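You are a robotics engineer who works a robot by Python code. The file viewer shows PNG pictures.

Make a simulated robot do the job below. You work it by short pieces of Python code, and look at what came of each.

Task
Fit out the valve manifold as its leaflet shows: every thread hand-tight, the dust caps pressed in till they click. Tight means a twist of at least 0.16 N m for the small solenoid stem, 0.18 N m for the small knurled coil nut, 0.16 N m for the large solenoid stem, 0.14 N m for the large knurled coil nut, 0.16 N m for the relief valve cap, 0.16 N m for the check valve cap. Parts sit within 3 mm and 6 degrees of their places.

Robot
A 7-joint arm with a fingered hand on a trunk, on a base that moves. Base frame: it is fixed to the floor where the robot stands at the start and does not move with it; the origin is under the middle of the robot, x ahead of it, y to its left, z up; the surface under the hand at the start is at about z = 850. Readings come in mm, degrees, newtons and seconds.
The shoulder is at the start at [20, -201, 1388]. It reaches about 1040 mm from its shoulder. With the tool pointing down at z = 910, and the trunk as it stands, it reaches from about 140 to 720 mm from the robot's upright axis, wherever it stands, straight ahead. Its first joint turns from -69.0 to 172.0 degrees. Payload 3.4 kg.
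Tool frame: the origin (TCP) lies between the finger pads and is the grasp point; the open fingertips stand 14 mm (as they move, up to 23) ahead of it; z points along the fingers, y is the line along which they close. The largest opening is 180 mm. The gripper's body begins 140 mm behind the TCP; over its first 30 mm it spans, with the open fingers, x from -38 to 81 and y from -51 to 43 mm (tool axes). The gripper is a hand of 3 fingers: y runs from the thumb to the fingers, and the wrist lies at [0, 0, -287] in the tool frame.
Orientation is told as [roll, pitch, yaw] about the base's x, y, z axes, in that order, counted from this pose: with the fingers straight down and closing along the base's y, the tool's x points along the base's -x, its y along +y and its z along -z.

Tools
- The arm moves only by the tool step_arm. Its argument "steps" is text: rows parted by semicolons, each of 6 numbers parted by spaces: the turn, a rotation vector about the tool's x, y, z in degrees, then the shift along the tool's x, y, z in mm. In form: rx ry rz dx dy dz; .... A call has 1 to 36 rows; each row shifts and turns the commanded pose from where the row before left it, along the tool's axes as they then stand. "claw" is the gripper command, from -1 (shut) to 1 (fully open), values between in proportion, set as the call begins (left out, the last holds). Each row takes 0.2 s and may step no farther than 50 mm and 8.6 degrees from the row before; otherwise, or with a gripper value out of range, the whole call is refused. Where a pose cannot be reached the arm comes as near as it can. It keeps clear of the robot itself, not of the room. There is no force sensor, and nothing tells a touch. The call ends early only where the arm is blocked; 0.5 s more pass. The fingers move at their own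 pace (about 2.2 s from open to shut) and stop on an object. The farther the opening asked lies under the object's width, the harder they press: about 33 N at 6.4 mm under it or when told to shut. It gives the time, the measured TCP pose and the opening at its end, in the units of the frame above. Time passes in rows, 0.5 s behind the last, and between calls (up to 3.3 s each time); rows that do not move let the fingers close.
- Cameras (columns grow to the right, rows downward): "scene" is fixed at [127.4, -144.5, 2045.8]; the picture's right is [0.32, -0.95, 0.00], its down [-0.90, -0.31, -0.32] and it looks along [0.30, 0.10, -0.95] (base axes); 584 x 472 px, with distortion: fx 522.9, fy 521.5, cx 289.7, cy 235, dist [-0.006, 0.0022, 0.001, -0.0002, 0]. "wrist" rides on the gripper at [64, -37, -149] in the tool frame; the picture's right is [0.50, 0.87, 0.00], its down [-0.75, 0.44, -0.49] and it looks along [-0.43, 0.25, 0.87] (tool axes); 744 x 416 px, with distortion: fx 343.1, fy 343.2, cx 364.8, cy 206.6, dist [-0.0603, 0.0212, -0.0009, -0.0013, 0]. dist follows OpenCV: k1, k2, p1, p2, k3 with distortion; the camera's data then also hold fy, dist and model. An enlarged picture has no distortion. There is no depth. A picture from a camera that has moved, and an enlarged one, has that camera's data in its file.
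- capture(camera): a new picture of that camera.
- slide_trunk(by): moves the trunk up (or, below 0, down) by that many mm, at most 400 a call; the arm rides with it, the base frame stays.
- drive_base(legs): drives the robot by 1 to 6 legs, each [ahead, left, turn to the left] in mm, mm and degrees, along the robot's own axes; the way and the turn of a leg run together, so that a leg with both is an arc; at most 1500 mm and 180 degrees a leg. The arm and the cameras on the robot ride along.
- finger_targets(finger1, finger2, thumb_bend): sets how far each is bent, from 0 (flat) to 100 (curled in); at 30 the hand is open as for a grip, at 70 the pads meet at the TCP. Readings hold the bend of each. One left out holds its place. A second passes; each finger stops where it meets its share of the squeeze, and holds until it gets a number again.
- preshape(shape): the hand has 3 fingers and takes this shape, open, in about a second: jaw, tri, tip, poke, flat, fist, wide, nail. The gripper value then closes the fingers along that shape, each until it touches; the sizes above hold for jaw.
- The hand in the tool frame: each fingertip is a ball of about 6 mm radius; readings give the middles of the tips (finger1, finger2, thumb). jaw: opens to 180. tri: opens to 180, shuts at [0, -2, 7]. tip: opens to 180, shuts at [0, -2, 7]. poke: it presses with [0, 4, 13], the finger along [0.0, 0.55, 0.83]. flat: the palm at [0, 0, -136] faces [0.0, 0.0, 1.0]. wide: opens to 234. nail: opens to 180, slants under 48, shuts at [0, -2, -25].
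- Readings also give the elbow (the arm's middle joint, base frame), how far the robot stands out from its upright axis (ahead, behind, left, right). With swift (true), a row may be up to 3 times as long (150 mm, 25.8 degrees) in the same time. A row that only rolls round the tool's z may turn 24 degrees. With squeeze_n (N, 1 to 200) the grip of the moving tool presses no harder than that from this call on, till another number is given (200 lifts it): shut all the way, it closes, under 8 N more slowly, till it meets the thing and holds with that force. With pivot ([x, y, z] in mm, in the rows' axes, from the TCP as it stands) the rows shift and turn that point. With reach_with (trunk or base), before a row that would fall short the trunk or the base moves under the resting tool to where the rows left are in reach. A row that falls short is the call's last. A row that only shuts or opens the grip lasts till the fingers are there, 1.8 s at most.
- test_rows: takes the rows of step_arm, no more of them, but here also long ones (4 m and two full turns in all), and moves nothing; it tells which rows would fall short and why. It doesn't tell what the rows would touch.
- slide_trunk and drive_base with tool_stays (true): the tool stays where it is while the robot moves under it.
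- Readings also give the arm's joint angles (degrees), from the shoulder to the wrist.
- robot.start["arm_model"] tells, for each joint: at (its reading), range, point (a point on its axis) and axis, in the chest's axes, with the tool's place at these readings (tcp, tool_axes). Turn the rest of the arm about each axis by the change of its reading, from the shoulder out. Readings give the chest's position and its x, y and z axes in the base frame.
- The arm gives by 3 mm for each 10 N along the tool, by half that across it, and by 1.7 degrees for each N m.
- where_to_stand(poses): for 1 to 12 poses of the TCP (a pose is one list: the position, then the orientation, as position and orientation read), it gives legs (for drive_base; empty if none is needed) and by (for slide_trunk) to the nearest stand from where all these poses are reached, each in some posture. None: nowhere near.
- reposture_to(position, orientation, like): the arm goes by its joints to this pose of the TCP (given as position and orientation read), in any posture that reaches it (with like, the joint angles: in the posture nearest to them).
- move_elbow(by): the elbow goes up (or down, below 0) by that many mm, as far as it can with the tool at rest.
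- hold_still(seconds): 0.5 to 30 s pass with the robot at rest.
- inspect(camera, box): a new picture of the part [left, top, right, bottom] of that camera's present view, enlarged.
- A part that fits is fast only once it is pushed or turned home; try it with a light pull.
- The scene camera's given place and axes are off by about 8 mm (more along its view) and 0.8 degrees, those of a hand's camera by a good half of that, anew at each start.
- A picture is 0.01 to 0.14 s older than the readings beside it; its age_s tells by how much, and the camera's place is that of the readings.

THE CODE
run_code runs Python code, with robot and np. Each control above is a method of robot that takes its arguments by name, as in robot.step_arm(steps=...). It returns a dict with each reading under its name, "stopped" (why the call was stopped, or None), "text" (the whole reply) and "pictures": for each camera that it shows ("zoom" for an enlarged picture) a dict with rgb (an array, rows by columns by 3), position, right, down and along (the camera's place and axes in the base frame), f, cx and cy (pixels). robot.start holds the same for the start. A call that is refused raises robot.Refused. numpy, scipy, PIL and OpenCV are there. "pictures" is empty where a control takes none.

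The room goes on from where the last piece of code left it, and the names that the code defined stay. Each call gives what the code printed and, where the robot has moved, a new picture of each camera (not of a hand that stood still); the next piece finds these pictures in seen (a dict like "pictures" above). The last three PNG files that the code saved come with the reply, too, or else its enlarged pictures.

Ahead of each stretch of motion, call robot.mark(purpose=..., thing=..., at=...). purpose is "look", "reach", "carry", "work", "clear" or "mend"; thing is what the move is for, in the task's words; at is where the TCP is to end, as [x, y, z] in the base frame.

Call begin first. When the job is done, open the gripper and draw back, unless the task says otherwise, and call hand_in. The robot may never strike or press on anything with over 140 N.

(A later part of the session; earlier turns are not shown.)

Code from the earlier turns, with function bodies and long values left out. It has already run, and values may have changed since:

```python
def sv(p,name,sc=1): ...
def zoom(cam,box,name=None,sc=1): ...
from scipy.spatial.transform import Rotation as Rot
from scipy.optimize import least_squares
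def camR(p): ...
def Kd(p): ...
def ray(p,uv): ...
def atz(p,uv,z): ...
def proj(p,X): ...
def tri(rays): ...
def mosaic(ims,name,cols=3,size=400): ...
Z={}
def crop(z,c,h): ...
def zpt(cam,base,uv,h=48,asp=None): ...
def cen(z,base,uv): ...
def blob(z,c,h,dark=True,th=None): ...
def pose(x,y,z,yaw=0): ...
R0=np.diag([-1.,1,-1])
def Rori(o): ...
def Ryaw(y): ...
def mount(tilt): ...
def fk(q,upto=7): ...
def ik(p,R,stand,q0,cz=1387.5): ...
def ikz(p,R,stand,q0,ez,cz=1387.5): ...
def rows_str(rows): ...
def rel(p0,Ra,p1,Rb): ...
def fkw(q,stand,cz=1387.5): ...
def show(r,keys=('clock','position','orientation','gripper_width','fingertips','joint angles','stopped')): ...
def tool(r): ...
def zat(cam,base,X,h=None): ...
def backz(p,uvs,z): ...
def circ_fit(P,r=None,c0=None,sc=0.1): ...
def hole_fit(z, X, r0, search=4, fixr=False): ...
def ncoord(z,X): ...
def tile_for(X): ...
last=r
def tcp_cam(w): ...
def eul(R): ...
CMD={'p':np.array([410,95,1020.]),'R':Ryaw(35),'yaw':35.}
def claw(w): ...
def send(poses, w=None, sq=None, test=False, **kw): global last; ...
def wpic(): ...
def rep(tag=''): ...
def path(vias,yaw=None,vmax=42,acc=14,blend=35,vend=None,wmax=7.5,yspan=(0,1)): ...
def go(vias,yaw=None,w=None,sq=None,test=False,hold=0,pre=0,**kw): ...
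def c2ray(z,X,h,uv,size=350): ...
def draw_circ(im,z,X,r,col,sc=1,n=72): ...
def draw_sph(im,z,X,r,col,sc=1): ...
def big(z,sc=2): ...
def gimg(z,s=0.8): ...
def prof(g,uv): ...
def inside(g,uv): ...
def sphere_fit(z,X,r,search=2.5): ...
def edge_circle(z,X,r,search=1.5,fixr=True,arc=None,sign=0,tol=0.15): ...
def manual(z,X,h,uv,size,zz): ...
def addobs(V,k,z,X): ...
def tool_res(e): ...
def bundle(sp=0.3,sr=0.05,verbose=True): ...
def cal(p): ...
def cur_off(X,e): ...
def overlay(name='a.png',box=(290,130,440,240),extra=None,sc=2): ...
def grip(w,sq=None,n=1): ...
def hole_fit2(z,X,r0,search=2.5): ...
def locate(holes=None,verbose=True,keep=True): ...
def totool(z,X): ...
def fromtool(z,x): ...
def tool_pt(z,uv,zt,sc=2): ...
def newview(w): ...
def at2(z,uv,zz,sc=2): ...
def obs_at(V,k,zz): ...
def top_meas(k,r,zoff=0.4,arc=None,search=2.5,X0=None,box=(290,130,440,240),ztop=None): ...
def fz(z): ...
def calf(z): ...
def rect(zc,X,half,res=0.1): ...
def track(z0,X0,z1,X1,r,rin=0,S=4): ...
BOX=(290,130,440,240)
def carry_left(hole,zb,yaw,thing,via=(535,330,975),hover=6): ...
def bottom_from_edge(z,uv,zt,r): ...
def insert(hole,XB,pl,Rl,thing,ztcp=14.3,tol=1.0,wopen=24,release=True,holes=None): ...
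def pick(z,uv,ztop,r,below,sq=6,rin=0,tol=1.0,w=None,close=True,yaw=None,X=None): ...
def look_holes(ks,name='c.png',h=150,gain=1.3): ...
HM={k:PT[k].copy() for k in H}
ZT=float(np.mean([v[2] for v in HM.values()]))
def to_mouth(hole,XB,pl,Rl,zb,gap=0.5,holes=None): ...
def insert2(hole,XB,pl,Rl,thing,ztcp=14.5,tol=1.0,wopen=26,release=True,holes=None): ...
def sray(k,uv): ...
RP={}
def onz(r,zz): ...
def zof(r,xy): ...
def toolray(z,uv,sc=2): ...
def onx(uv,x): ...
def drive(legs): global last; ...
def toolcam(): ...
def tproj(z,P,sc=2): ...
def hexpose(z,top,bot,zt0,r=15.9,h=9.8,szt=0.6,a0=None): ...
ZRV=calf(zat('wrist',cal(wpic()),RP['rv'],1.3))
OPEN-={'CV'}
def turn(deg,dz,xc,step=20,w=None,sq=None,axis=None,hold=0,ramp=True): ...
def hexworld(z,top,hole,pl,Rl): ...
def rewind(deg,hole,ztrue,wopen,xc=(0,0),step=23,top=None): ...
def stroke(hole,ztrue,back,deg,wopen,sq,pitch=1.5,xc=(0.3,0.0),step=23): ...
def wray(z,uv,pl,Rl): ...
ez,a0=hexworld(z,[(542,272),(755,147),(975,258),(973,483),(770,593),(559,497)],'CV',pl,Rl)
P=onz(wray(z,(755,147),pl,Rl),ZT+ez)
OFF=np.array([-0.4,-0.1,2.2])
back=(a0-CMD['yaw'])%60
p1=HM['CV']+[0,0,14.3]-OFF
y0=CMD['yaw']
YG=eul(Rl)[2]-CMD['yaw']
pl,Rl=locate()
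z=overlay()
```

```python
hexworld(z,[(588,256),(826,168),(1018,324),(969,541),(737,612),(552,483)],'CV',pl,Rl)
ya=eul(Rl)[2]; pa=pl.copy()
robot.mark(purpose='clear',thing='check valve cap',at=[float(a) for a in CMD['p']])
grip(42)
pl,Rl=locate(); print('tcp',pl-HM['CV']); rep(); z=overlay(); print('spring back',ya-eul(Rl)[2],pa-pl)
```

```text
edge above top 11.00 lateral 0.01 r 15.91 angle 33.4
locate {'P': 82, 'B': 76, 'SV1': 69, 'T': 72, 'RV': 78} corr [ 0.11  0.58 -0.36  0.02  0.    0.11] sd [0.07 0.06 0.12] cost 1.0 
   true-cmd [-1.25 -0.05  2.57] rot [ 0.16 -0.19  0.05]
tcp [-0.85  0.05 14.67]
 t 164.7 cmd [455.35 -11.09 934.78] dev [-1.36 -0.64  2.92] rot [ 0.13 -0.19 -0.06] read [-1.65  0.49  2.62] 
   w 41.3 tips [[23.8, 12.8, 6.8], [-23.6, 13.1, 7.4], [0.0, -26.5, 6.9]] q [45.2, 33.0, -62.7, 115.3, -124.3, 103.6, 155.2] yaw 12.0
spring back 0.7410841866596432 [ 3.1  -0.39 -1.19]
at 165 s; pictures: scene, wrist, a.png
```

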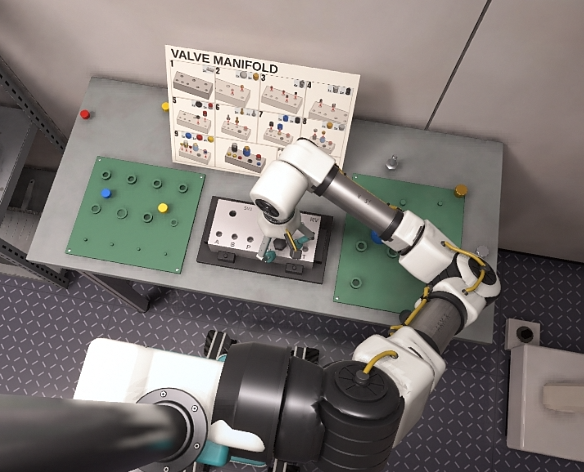

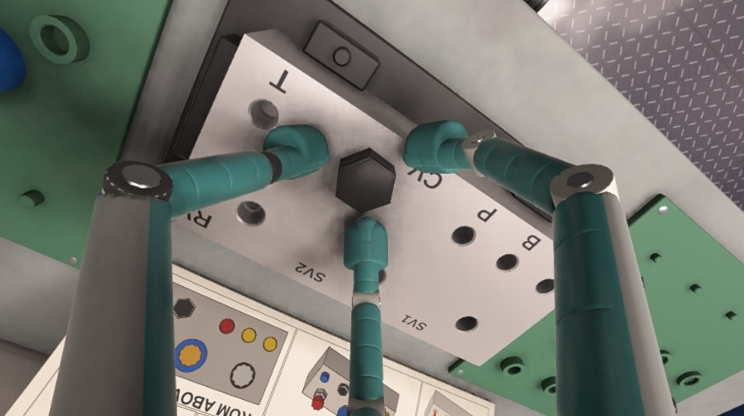

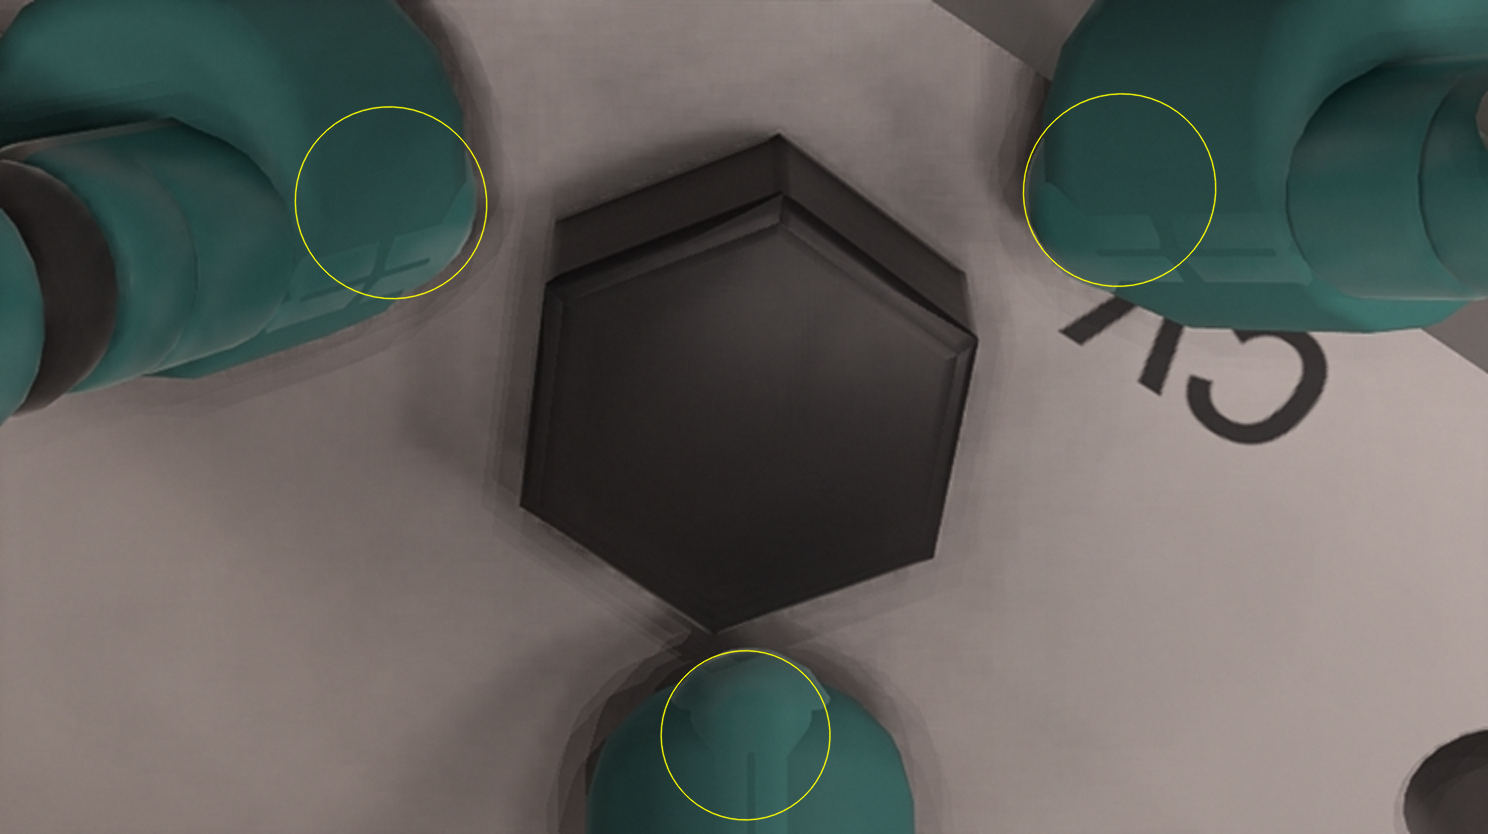

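```python
OFF=np.array([-0.9,-0.2,2.2])
def lobes(zc,X,n,r0,r1,arc=(0,360),sign=0):
    """fit centre, mean radius and phase of an n-lobed outline on the plane z=X[2]"""
    g=gimg(zc); X=np.array(X,float); pts=[]
    rr=np.arange(r0,r1,0.04)
    for t in np.radians(np.arange(arc[0],arc[1],2)):
        P=X+np.c_[rr*np.cos(t),rr*np.sin(t),0*rr]; uv=proj(zc,P)
        if not inside(g,uv): continue
        pr=np.log(prof(g,uv)+15); G=np.gradient(pr,axis=0); d=np.linalg.norm(G,axis=1) if sign==0 else G@np.array(sign); pts.append(P[np.argmax(d),:2])
    pts=np.array(pts)
    def f(x):
        d=pts-x[:2]; a=np.arctan2(d[:,1],d[:,0]); return np.hypot(*d.T)-x[2]-x[3]*np.cos(n*a)-x[4]*np.sin(n*a)
    s=least_squares(f,[X[0],X[1],(r0+r1)/2,0,0],loss='cauchy',f_scale=0.15); x=s.x
    return np.r_[x[:2],X[2]],x[2],np.hypot(x[3],x[4]),np.degrees(np.arctan2(x[4],x[3]))/n%(360/n),np.mean(np.abs(s.fun)<0.25)
for zz in (891,893,895):
    print(lobes(ZRV,np.r_[RP['rv'][:2],zz],8,10.5,17.5,sign=(-1,0.5,0.5)),lobes(cal(Z['rv']),np.r_[RP['rv'][:2],zz],8,10.5,17.5,arc=(-140,40),sign=(-1,0.5,0.5)))
sv(ZRV,'b.png')
```

```text
(array([ 508.66, -472.09,  891.  ]), np.float64(14.330111501483719), np.float64(1.0001343795015487), np.float64(8.320640930554243), np.float64(1.0)) (array([ 511.14, -473.57,  891.  ]), np.float64(13.817080008399616), np.float64(0.8984811449320832), np.float64(9.050900173204386), np.float64(0.9333333333333333))
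(array([ 508.71, -472.32,  893.  ]), np.float64(14.114342401077504), np.float64(0.9792238362144664), np.float64(8.32100808119402), np.float64(1.0)) (array([ 510.44, -472.95,  893.  ]), np.float64(13.844771803090314), np.float64(0.8894652446513363), np.float64(9.024730927635193), np.float64(0.9111111111111111))
(array([ 508.75, -472.54,  895.  ]), np.float64(13.897399541286171), np.float64(0.9641752483711771), np.float64(8.283186263065105), np.float64(1.0)) (array([ 509.76, -472.38,  895.  ]), np.float64(13.814361908777663), np.float64(0.9086323491070362), np.float64(8.996083603722806), np.float64(0.9222222222222223))
at 165 s; pictures: b.png
```

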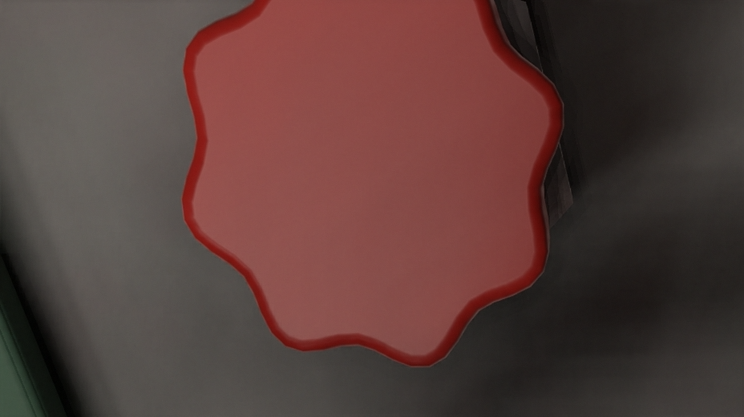

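```python
t=np.array([509.2,-472.4,896.3]); RP['rv']=t; p=CMD['p'].copy()
robot.mark(purpose='reach',thing='relief valve cap',at=[509,-472,897])
vias=[(p[0],p[1],975),(t[0]-25,t[1]+70,975),(t[0]+0.9,t[1]+0.2,955),(t[0]+0.9,t[1]+0.2,918)]
poses,_=path(vias,165.9,blend=40,acc=12,vend=7,wmax=8.6,yspan=(0.1,0.95)); print(len(poses),send(poses,test=True))
send(poses); CMD['yaw']=165.9
w=rep(); z=overlay(box=(280,110,450,230))
```

```text
24 every row is in reach
fingertips at the last pose, as now bent (base frame): [[528.0, -492.0, 913.0], [483.0, -480.0, 913.0], [515.0, -447.0, 913.0]]
 t 169.9 cmd [ 510.1 -472.2  918. ] dev [-2.06 -1.43  1.9 ] rot [-0.13 -0.04 -0.23] read [-1.2 -0.6  2.2] 
   w 41.2 tips [[23.8, 12.8, 6.8], [-24.0, 14.3, 7.6], [0.0, -26.5, 6.9]] q [35.1, 91.1, -63.0, 98.5, -94.0, 62.2, -58.7] yaw 165.9
at 170 s; pictures: scene, wrist, a.png
```

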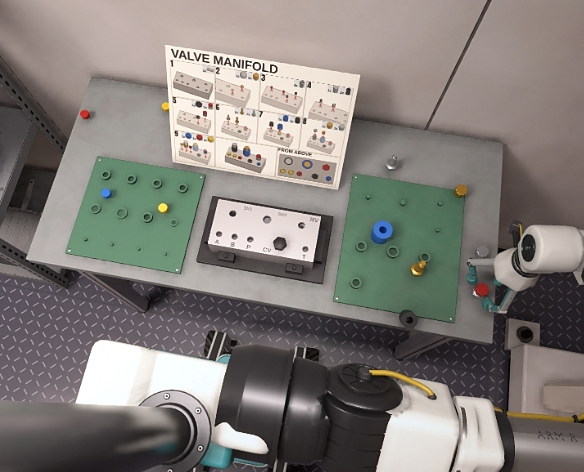

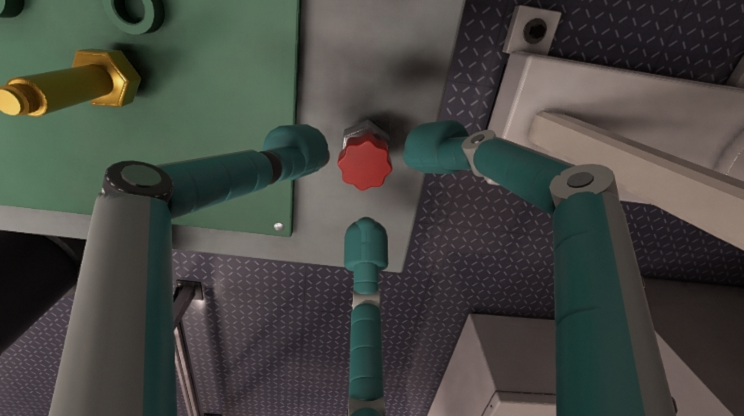

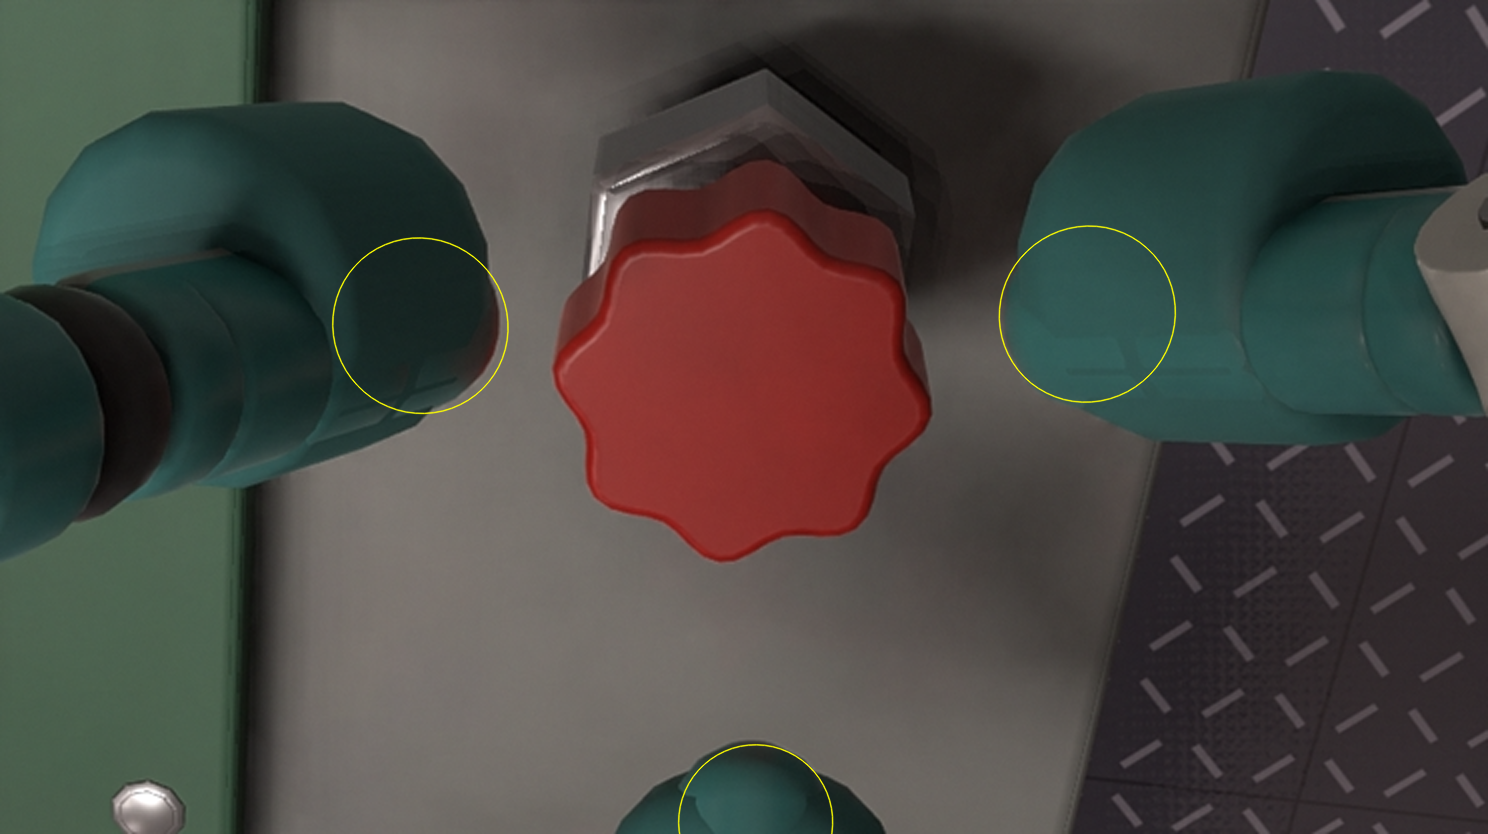

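```python
def fz(z): return (tcp_cam(z)[0][2]+last['position'][2]+CMD['p'][2]+OFF[2])/3
def pick(z,uv,ztop,r,below,sq=6,rin=0,tol=1.2,w=None,close=True,yaw=None,X=None):
    z0=calf(z); X=at2(z0,uv,ztop) if X is None else X; d=X+[0,0,7-below]-z0['tcp']; dev=z0['tcp']-CMD['p']-OFF; print('top',X,'move',d,'dev',dev)
    go([CMD['p']+d+[0.5*dev[0],0.5*dev[1],0.5*dev[2]]],yaw,w=w,vmax=9,acc=5,vend=3,yspan=(0,0.8))
    z1=calf(zoom('wrist',BOX)); X1,sc=track(z0,X,z1,X,r+0.8,rin); e=X1-z1['tcp']; print('offset',e,'score %.2f'%sc)
    if sc>0.6 and tol<np.hypot(*e[:2])<3.5:
        send([(CMD['p']+[0.85*e[0],0.85*e[1],0],CMD['R'])]); z1=calf(zoom('wrist',BOX)); X1,sc=track(z0,X,z1,X,r+0.8,rin); e=X1-z1['tcp']; print('offset',e,'score %.2f'%sc)
    im=big(z1); draw_circ(im,z1,X1,r,(0,255,0),2); draw_circ(im,z1,np.r_[z1['tcp'][:2],ztop],r,(255,0,0),2); sv(im[:,350:1150],'b.png')
    global ZPRE; ZPRE=z1
    if close and sc>0.6 and np.hypot(*e[:2])<1.5: grip(0,sq)
    rep(); return overlay(),-e[2]
ZBS=calf(zoom('wrist',[0,30,170,130])); sv(ZBS,'c.png',2)
z0=calf(z); f=lobes(z0,np.r_[at2(z0,(743,388),895.5)],8,11,16.5,arc=(CMD['yaw']+30-100,CMD['yaw']+30+100),sign=(-1,0.5,0.5)); print(f)
A=at2(z0,(765,210),895.5); print('knob bottom',zof(ray(z0,np.array([765,161])/2),A))
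z,zt=pick(z,None,895.5,13.5,5.5,sq=12,X=f[0])
```

```text
(array([ 508.82, -472.8 ,  895.5 ]), np.float64(13.830998126896056), np.float64(0.960178688688669), np.float64(8.287200275167098), np.float64(1.0))
knob bottom 883.5221621032734
top [ 508.82 -472.8   895.5 ] move [  0.78   0.83 -23.1 ] dev [-1.16 -1.23 -0.1 ]
offset [ 1.62  0.55 -1.64] score 0.95
offset [ 0.79  0.61 -1.32] score 0.95
 t 172.9 cmd [ 511.68 -471.52  894.85] dev [-2.54 -0.73  1.16] rot [-0.18 -0.04 -0.22] read [-1.88 -1.68  1.75] 
   w 25.9 tips [[16.1, 9.4, 7.2], [-14.7, 10.1, 7.0], [-0.5, -18.6, 6.9]] q [33.8, 89.2, -64.0, 96.7, -95.2, 59.9, -58.5] yaw 165.9
at 173 s; pictures: scene, wrist, c.png, b.png, a.png
```

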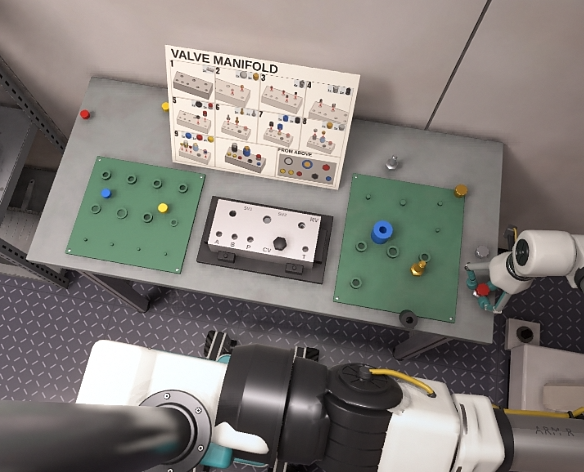

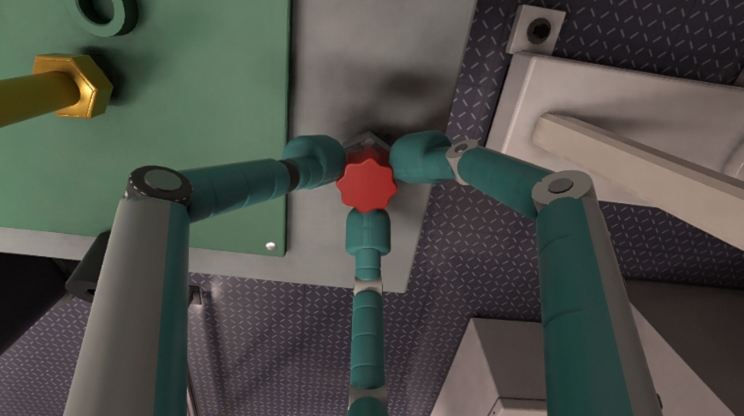

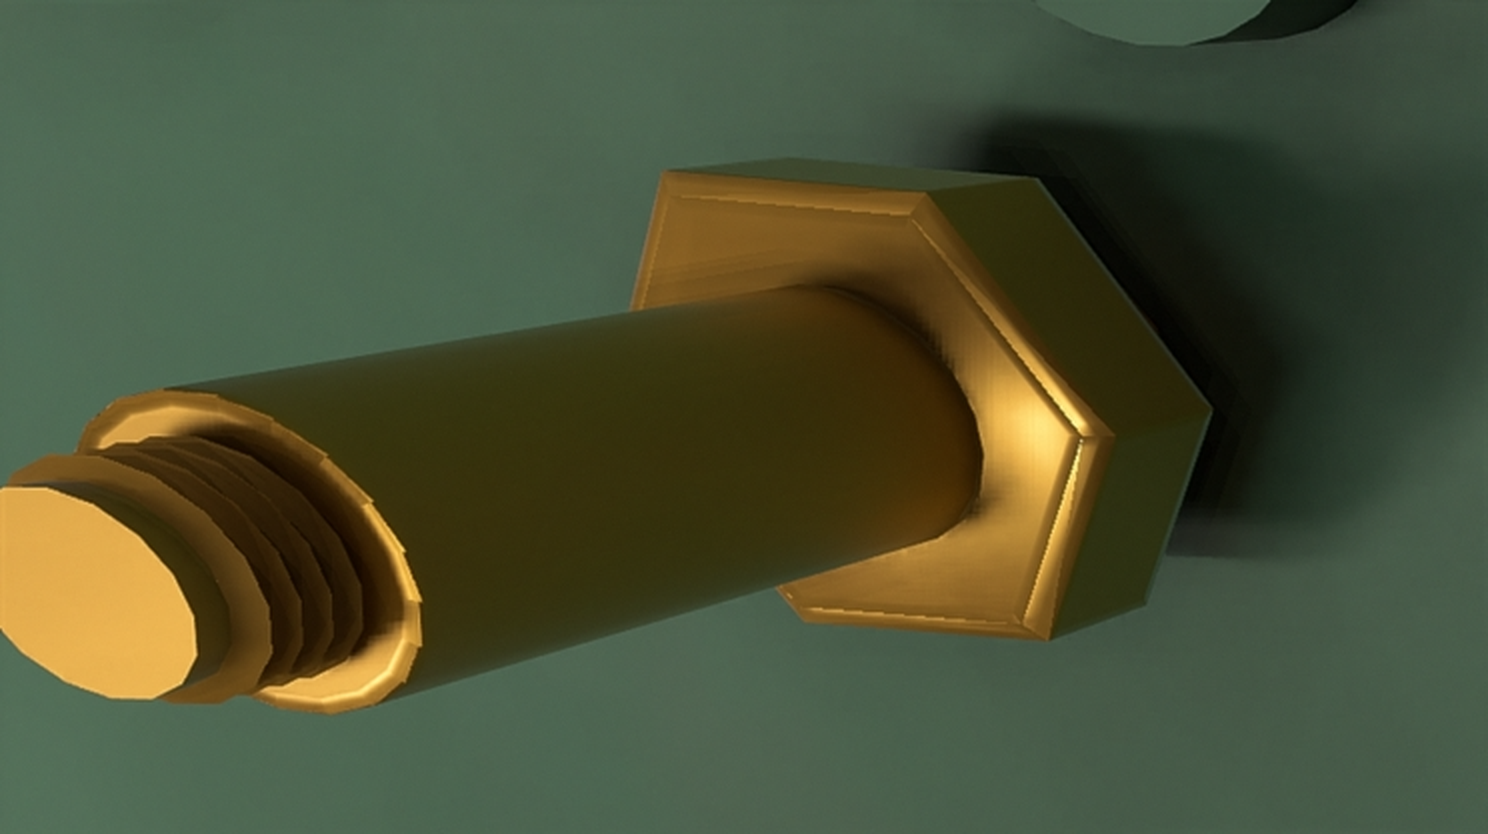

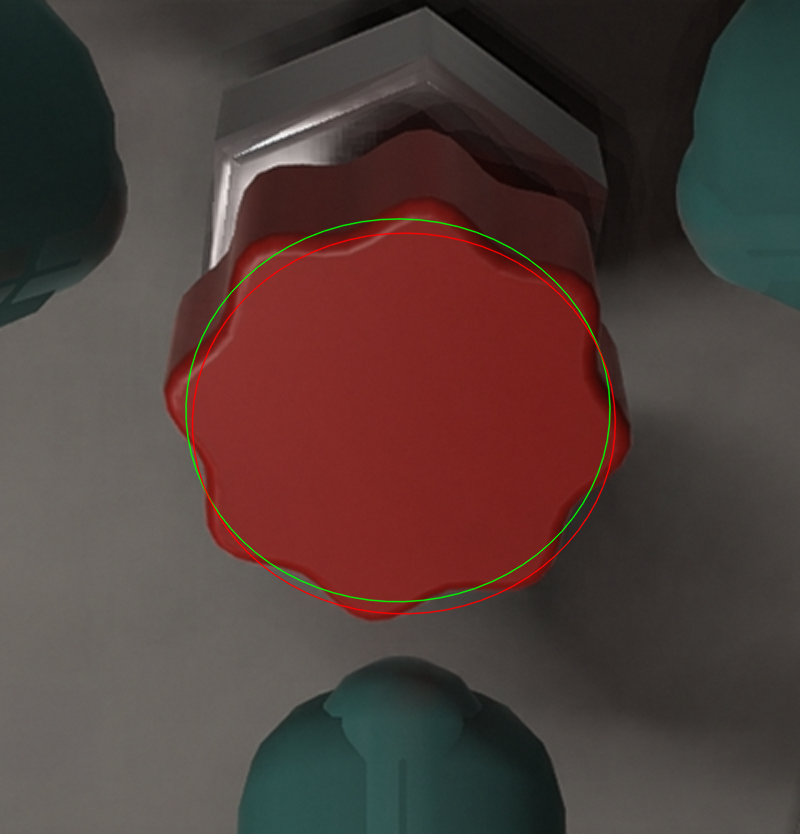

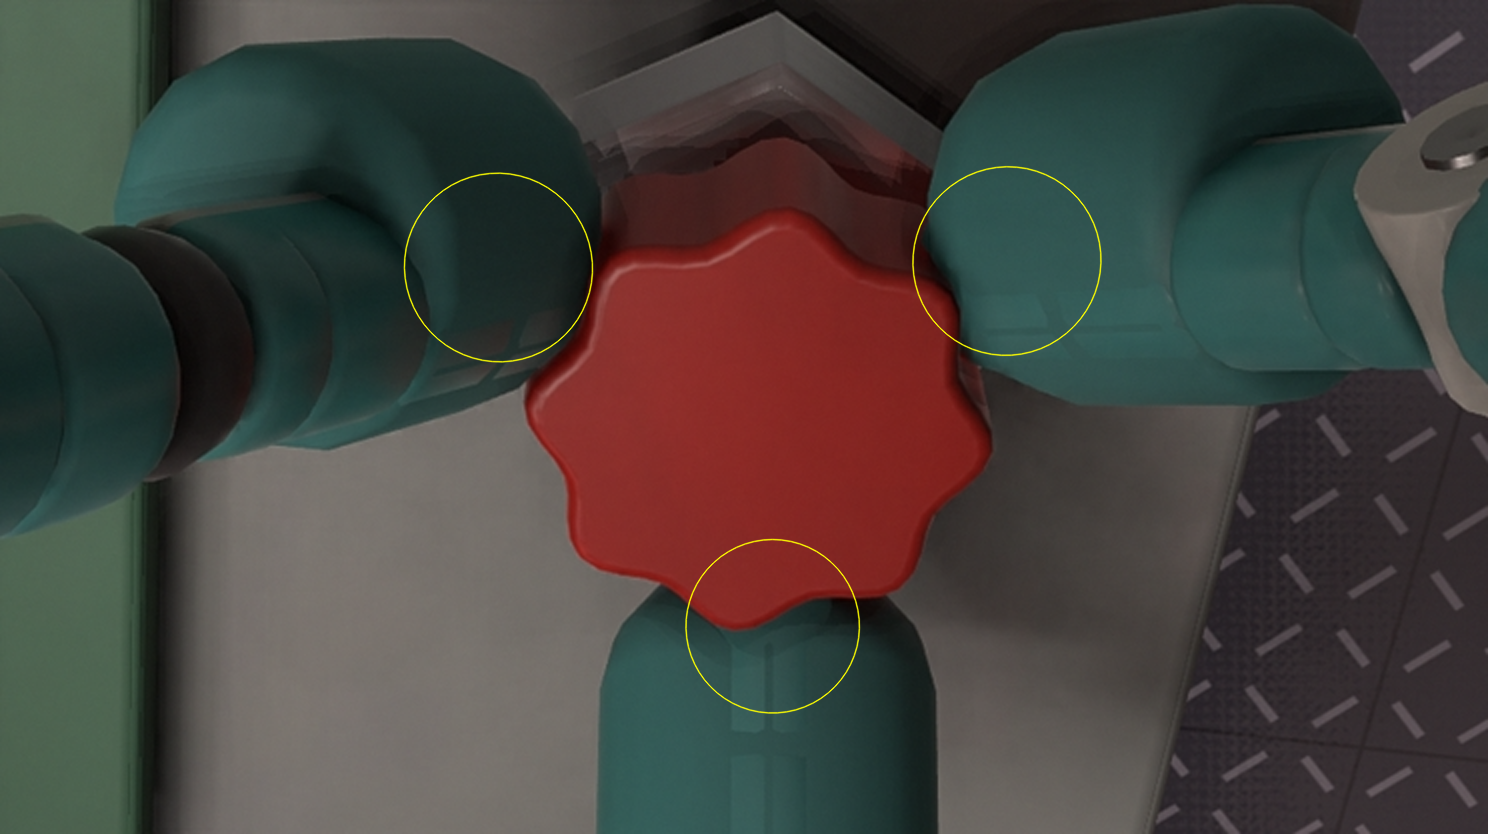

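```python
def tcam(z):
    o,Rc=toolcam(); q=dict(z); q['position']=R0@o; q['right'],q['down'],q['along']=(R0@Rc).T; return q
def rvpose(z,uvc,uvh,zk=1.3,ref=None):
    q=tcam(z); f=lobes(q,at2(q,uvc,-zk),8,11.5,16,arc=(-25,85),sign=(-1,0.5,0.5)); f2=lobes(q,f[0],8,11.5,16,arc=(0,360)); 
    hv=at2(q,uvh,-zk-33.8); print('knob',f2,'hex vertex',hv); return f2[0],f2[3],hv
k0,ph0,hv0=rvpose(ZPRE,(748,412),(776,7))
k1,ph1,hv1=rvpose(z,(758,422),(777,12))
def rvaxis(k,ph,hv):
    d=(ph-ph0+22.5)%45-22.5; v=Rot.from_euler('z',d,degrees=True).apply(hv0-k0); c=hv-v; c[2]=hv[2]
    ax=(c-k)/np.linalg.norm(c-k); print('tilt',np.degrees(ax[:2])); return R0@k,R0@ax
kc,ax=rvaxis(k1,ph1,hv1); XB=kc+ax*44.8; print(kc,XB)
t=HM['RV']; p=CMD['p'].copy(); YW=324
t2=t-Ryaw(YW)@np.r_[XB[:2],0]-OFF
vias=[(p[0],p[1],995),(t2[0],t2[1]-3,998),(t2[0],t2[1],t2[2]+46.1+5)]
poses,_=path(vias,YW,blend=40,acc=10,vend=7,wmax=8.6,yspan=(0.06,0.94)); print(len(poses),send(poses,test=True))
robot.mark(purpose='carry',thing='relief valve cap',at=[float(t[0]),float(t[1]),ZT+40])
send(poses); CMD['yaw']=YW
OPEN-={'RV'}
w=rep(); pl,Rl=locate(); z=overlay()
```

```text
knob (array([-0.66, -0.72, -1.3 ]), np.float64(13.928254099613163), np.float64(0.9948109722288108), np.float64(22.586450220188297), np.float64(0.7055555555555556)) hex vertex [-15.88  -7.2  -35.1 ]
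knob (array([-0.34,  0.26, -1.3 ]), np.float64(13.97077292895811), np.float64(0.9408144128048813), np.float64(22.94645158823503), np.float64(0.7277777777777777)) hex vertex [-15.6   -6.95 -35.1 ]
tilt [-0.12 -1.08]
[0.34 0.26 1.3 ] [ 0.44 -0.58 46.09]
24 every row is in reach
fingertips at the last pose, as now bent (base frame): [[507.0, -26.0, 967.0], [532.0, -44.0, 967.0], [504.0, -58.0, 967.0]]
 t 178.3 cmd [515.81 -42.44 971.58] dev [-2.45 -0.2   1.12] rot [ 0.31 -0.11 -0.31] read [-0.71 -1.46  1.62] 
   w 26.1 tips [[15.8, 9.5, 6.9], [-14.8, 8.0, 7.3], [-0.5, -18.6, 6.9]] q [59.4, 39.7, -71.1, 109.9, -112.6, 96.0, -160.4] yaw 324
locate {'SV1': 83, 'T': 90, 'SV2': 86} corr [ 0.88 -0.9   0.48 -0.03 -0.01  0.1 ] sd [0.1  0.1  0.21] cost 1.4 
   true-cmd [-1.57 -1.1   1.6 ] rot [ 0.27 -0.12 -0.21]
at 178 s; pictures: scene, wrist, a.png
```

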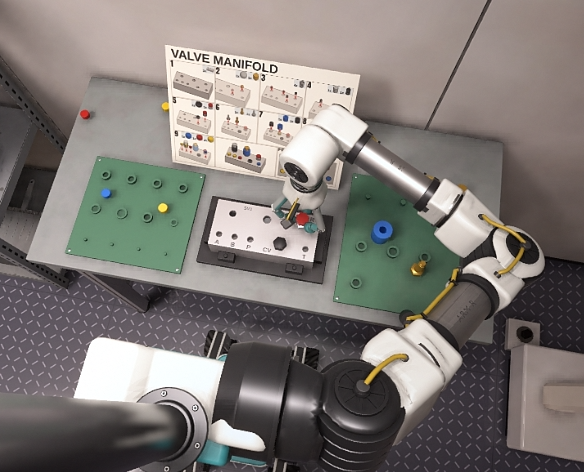

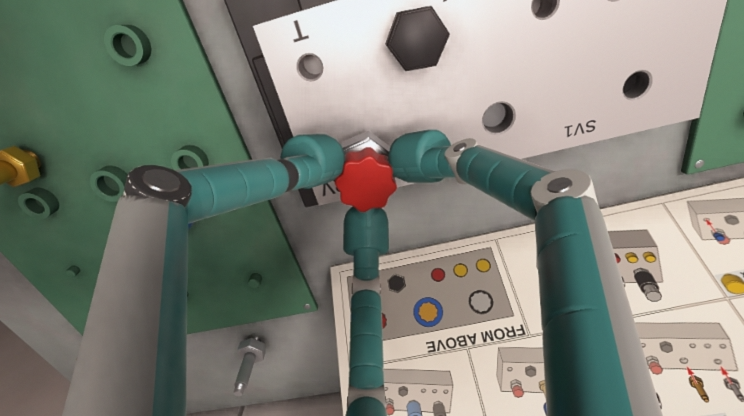

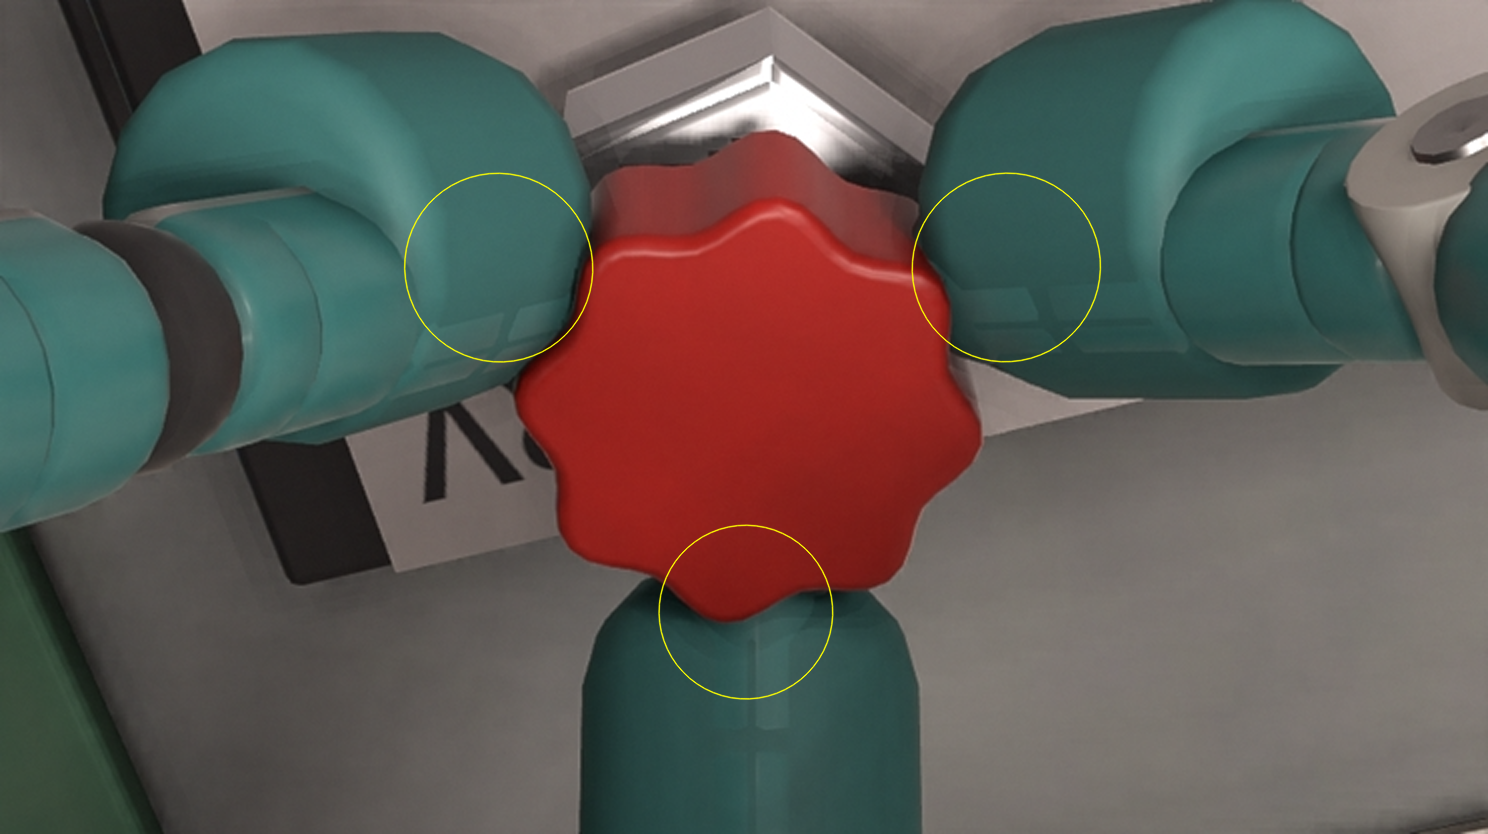

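```python
ZSS=calf(zat('wrist',cal(w),[758.4,-199.1,890])); 
k1,ph1,hv1=rvpose(z,(749,412),(769,8)); kc,ax=rvaxis(k1,ph1,hv1); XB=kc+ax*44.8; print(kc,XB)
pl,Rl,e=to_mouth('RV',XB,pl,Rl,XB[2],gap=1.2)
d=np.r_[-e[:2],0]; p=CMD['p'].copy()
go([p+d+[0,0,-0.8],p+d+[0,0,-e[2]-7.2]],vmax=2.5,acc=2,blend=0.8)
pl,Rl=locate(); print('plug',pl+Rl@XB-HM['RV']); rep(); z=overlay()
```

```text
knob (array([-0.53, -0.7 , -1.3 ]), np.float64(13.991168435361867), np.float64(0.9266457230560635), np.float64(22.678633652049392), np.float64(0.6888888888888889)) hex vertex [-15.57  -7.6  -35.1 ]
tilt [ 0.3  -0.66]
[ 0.53 -0.7   1.3 ] [ 0.29 -1.22 46.1 ]
move [ 0.44  1.01 -3.21]
locate {'SV1': 81, 'T': 90, 'SV2': 85} corr [ 0.69 -0.02  0.31  0.02 -0.    0.  ] sd [0.1 0.1 0.2] cost 0.3 
   true-cmd [-1.6  -1.24  3.01] rot [ 0.22 -0.07 -0.25]
err [-0.46 -0.46  2.6 ]
locate {'SV1': 80, 'T': 90, 'SV2': 84} corr [-0.09  0.27 -0.4  -0.03 -0.01  0.05] sd [0.09 0.09 0.2 ] cost 0.4 
   true-cmd [-0.6  -0.94  3.6 ] rot [ 0.22 -0.01 -0.26]
plug [ 0.95  0.3  -6.6 ]
 t 180.4 cmd [516.71 -40.97 958.58] dev [-0.52 -1.21  4.  ] rot [ 0.25 -0.01 -0.31] read [-0.91 -1.53  5.22] 
   w 26.1 tips [[16.0, 7.7, 6.3], [-14.8, 8.0, 7.3], [-0.8, -19.0, 6.4]] q [58.8, 39.3, -71.7, 109.0, -113.6, 95.0, -160.8] yaw 324
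at 180 s; pictures: scene, wrist, a.png
```

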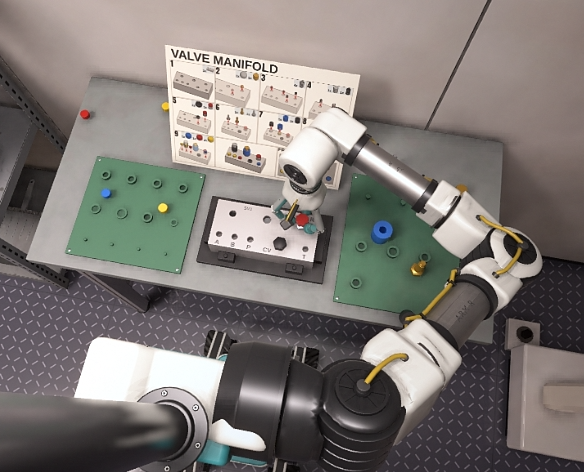

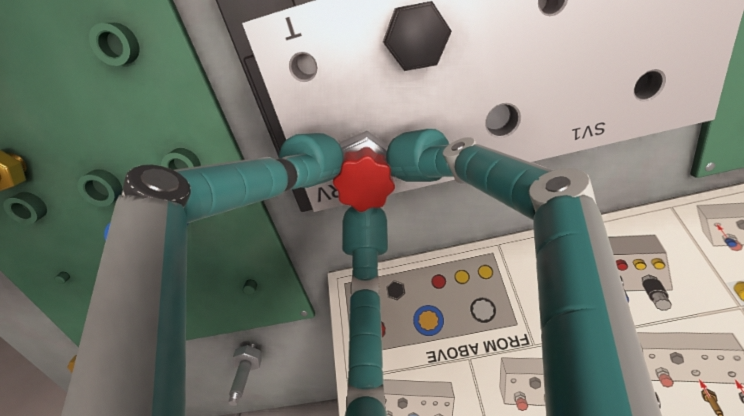

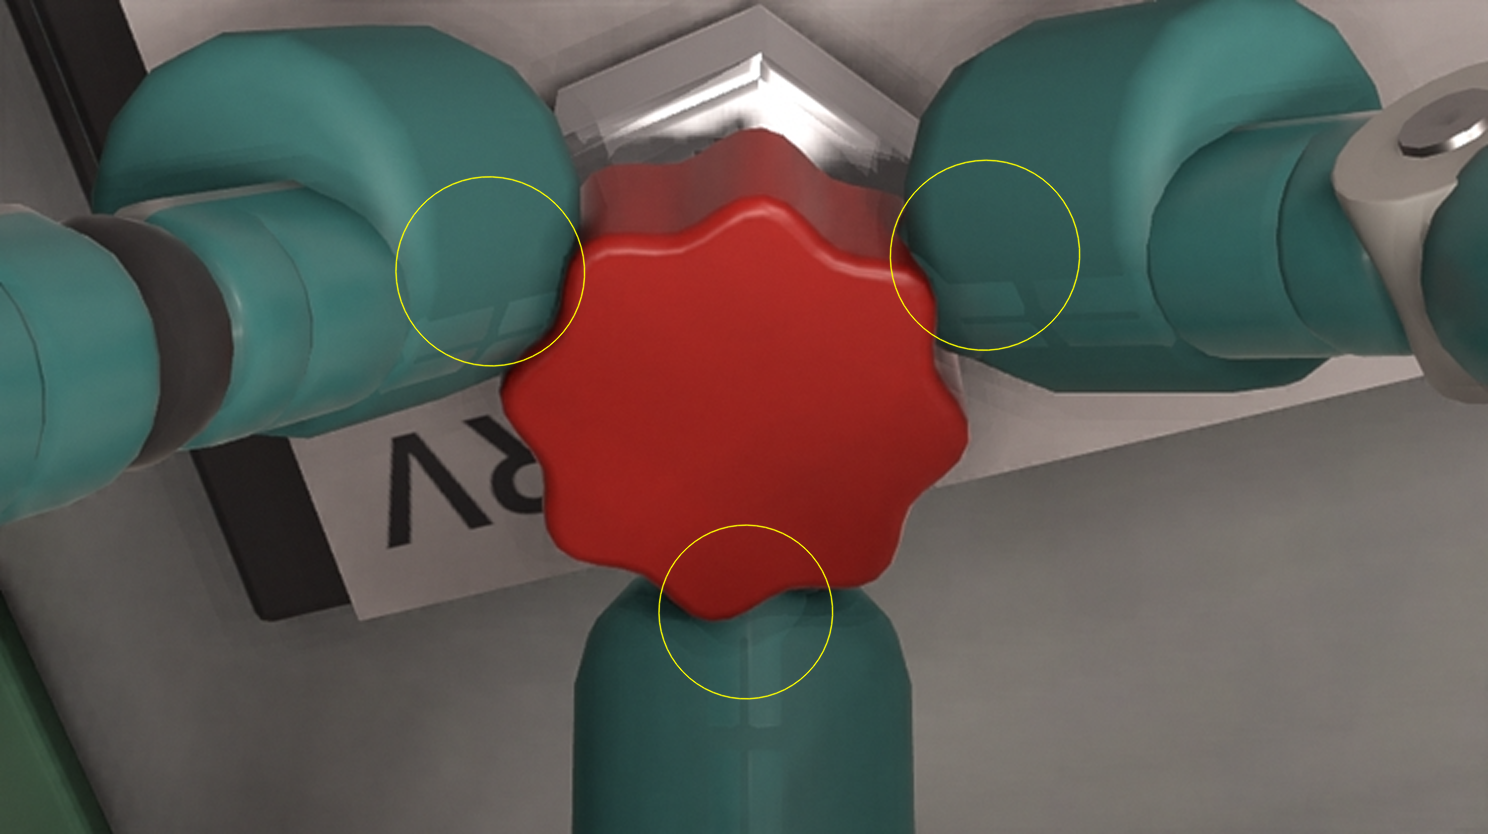

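```python
def tang(tips=None):
    t=np.array(tips or last['fingertips']); a=[np.radians(30),np.radians(150)]
    return [float(-(-np.sin(a[i])*t[i,0]+np.cos(a[i])*t[i,1])) for i in range(2)]
def knobz(z,uvc,hole,pl,Rl,n=8,r=13.9,sign=(-1,0.5,0.5),zk=1.3,arc=(-25,85)):
    q=tcam(z); f=lobes(q,at2(q,uvc,-zk),n,r-2.4,r+2.1,arc=arc,sign=sign); f=lobes(q,f[0],n,r-1.6,r+1.6)
    o,_=toolcam(); k=R0@f[0]; ra=(pl+Rl@o,Rl@(k-o)/np.linalg.norm(k-o)); zz=zof(ra,HM[hole]); lat=np.linalg.norm((onz(ra,zz)-HM[hole])[:2])
    s=(ra[0][2]-zz)/(ra[0][2]-(pl+Rl@k)[2])
    print('knob edge above top %.2f lateral %.2f r %.2f world phase %.1f fit %.2f'%(zz-ZT,lat,f[1]*s,(f[3]+eul(Rl)[2])%(360/n),f[4]),'in tool',k[:2]); return zz-ZT
knobz(z,(734,408),'RV',pl,Rl); print(tang())
robot.mark(purpose='work',thing='relief valve cap',at=[float(HM['RV'][0]),float(HM['RV'][1]),ZT+35])
OFF=np.array([-1.1,-0.7,2.3]); XC=np.array([0.4,-0.3])
send([(CMD['p']+[-0.4,-0.1,-0.8],CMD['R'])])
turn(322,-1.2,XC,step=22,axis=HM['RV']-OFF)
pl,Rl=locate(); print('tcp',pl-HM['RV']); rep(); z=overlay(); print(tang())
knobz(z,(752,415),'RV',pl,Rl)
```

```text
knob edge above top 39.98 lateral 0.06 r 13.81 world phase 31.6 fit 0.77 in tool [ 0.19 -1.5 ]
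[1.3316043908598205, -0.4717967697244898]
locate {'A': 86, 'P': 90, 'B': 90, 'T': 90, 'SV2': 57} corr [ 1.4  -0.14  0.51 -0.   -0.    0.2 ] sd [0.08 0.08 0.23] cost 2.3 
   true-cmd [-0.91  0.54  3.89] rot [ 0.27 -0.06 -0.34]
tcp [ 0.58  1.55 37.78]
 t 184.4 cmd [515.7  -41.84 956.58] dev [-2.3   0.68  3.38] rot [ 0.27 -0.06 -0.54] read [-1.8  -0.36  5.02] 
   w 26.3 tips [[15.8, 8.7, 5.8], [-14.8, 8.0, 7.3], [-0.8, -19.0, 6.4]] q [45.4, 35.3, -54.5, 109.9, -122.3, 105.6, 155.2] yaw 2
[0.3655789870753834, -0.4717967697244898]
knob edge above top 38.31 lateral 0.02 r 13.85 world phase 24.6 fit 0.81 in tool [-0.16 -1.1 ]
at 184 s; pictures: scene, wrist, a.png
```

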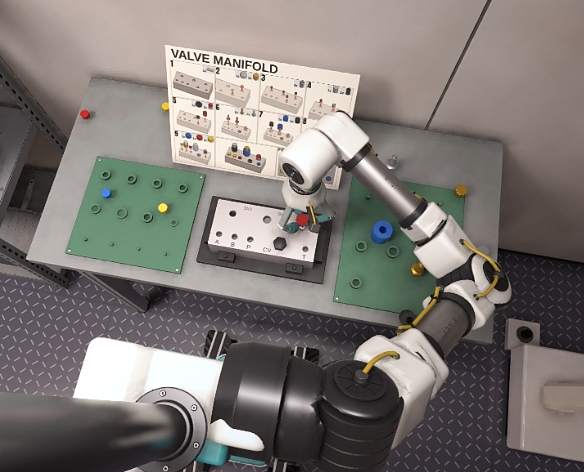

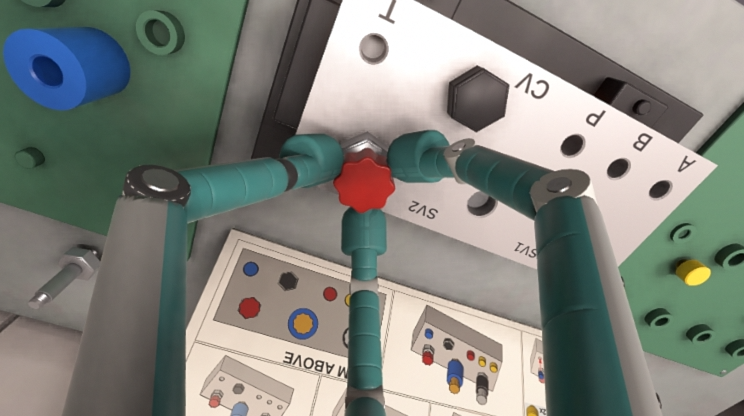

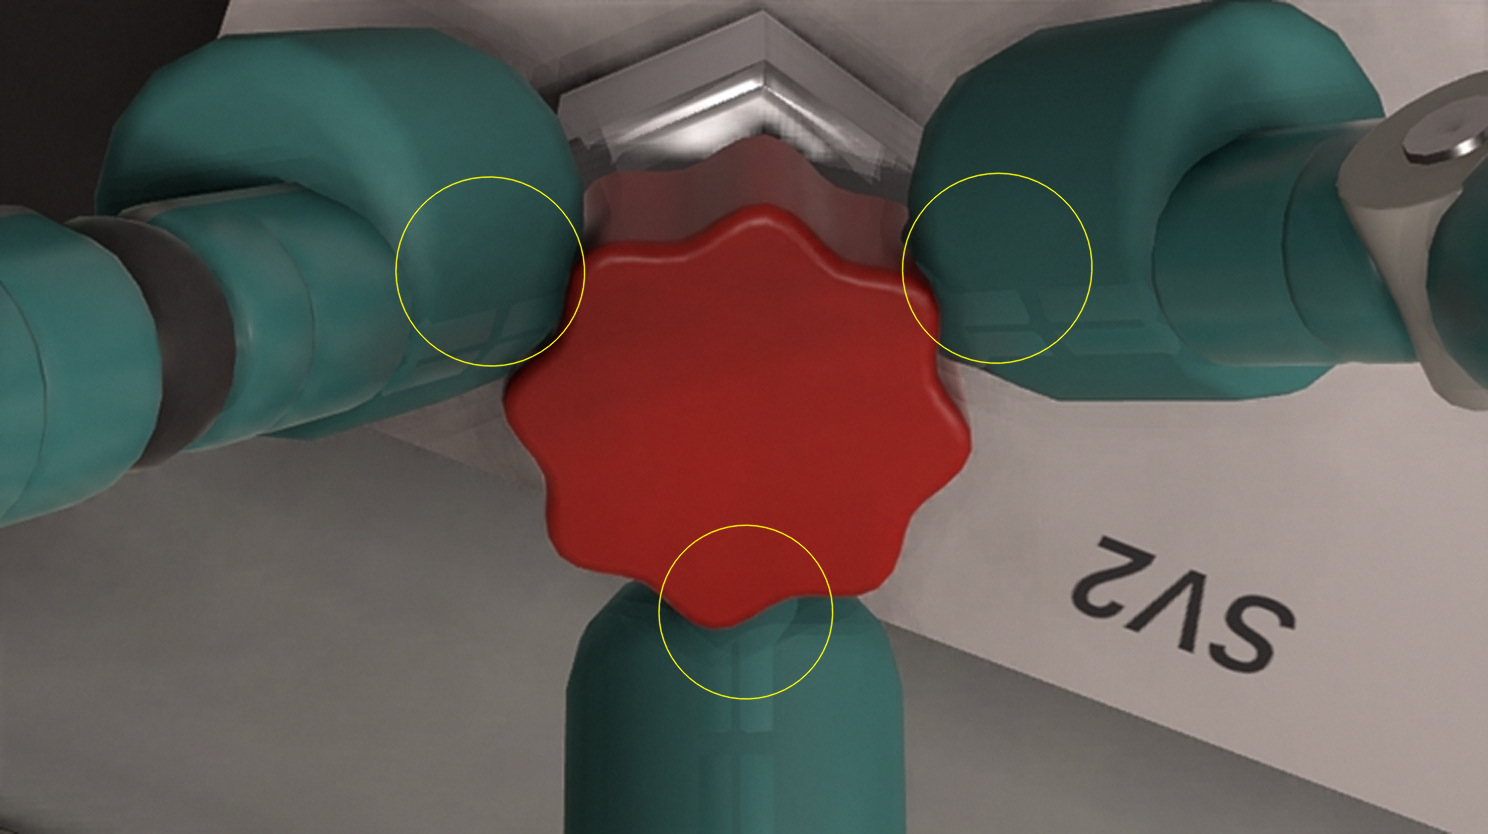

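```python
import inspect
robot.mark(purpose='work',thing='relief valve cap',at=[514.2,-42.9,960.0])
pl,Rl,z=stroke('RV',38.6,315,315,38,12)
print(tang())
knobz(z,(745,412),'RV',pl,Rl)
```

```text
locate {'A': 87, 'P': 90, 'B': 89, 'T': 90, 'SV2': 56} corr [-0.14  0.21  0.08 -0.01  0.    0.02] sd [0.08 0.08 0.23] cost 0.3 
   true-cmd [-1.99 -0.36  1.54] rot [ 0.2  -0.07 -0.15]
tcp [-0.59  0.35 36.53]
 t 193.9 cmd [515.61 -42.14 957.67] dev [-1.84 -0.57  1.45] rot [ 0.22 -0.07 -0.17] read [-2.11 -0.06  2.63] 
   w 25.1 tips [[15.4, 8.6, 7.2], [-17.0, 9.2, 7.6], [-0.2, -17.7, 7.4]] q [45.5, 35.5, -55.0, 110.0, -122.3, 105.3, 155.3] yaw 2
[0.2521815274538266, -0.5325662851831625]
knob edge above top 37.00 lateral 0.02 r 13.85 world phase 24.5 fit 0.81 in tool [-1.35  0.07]
at 194 s; pictures: scene, wrist, a.png
```

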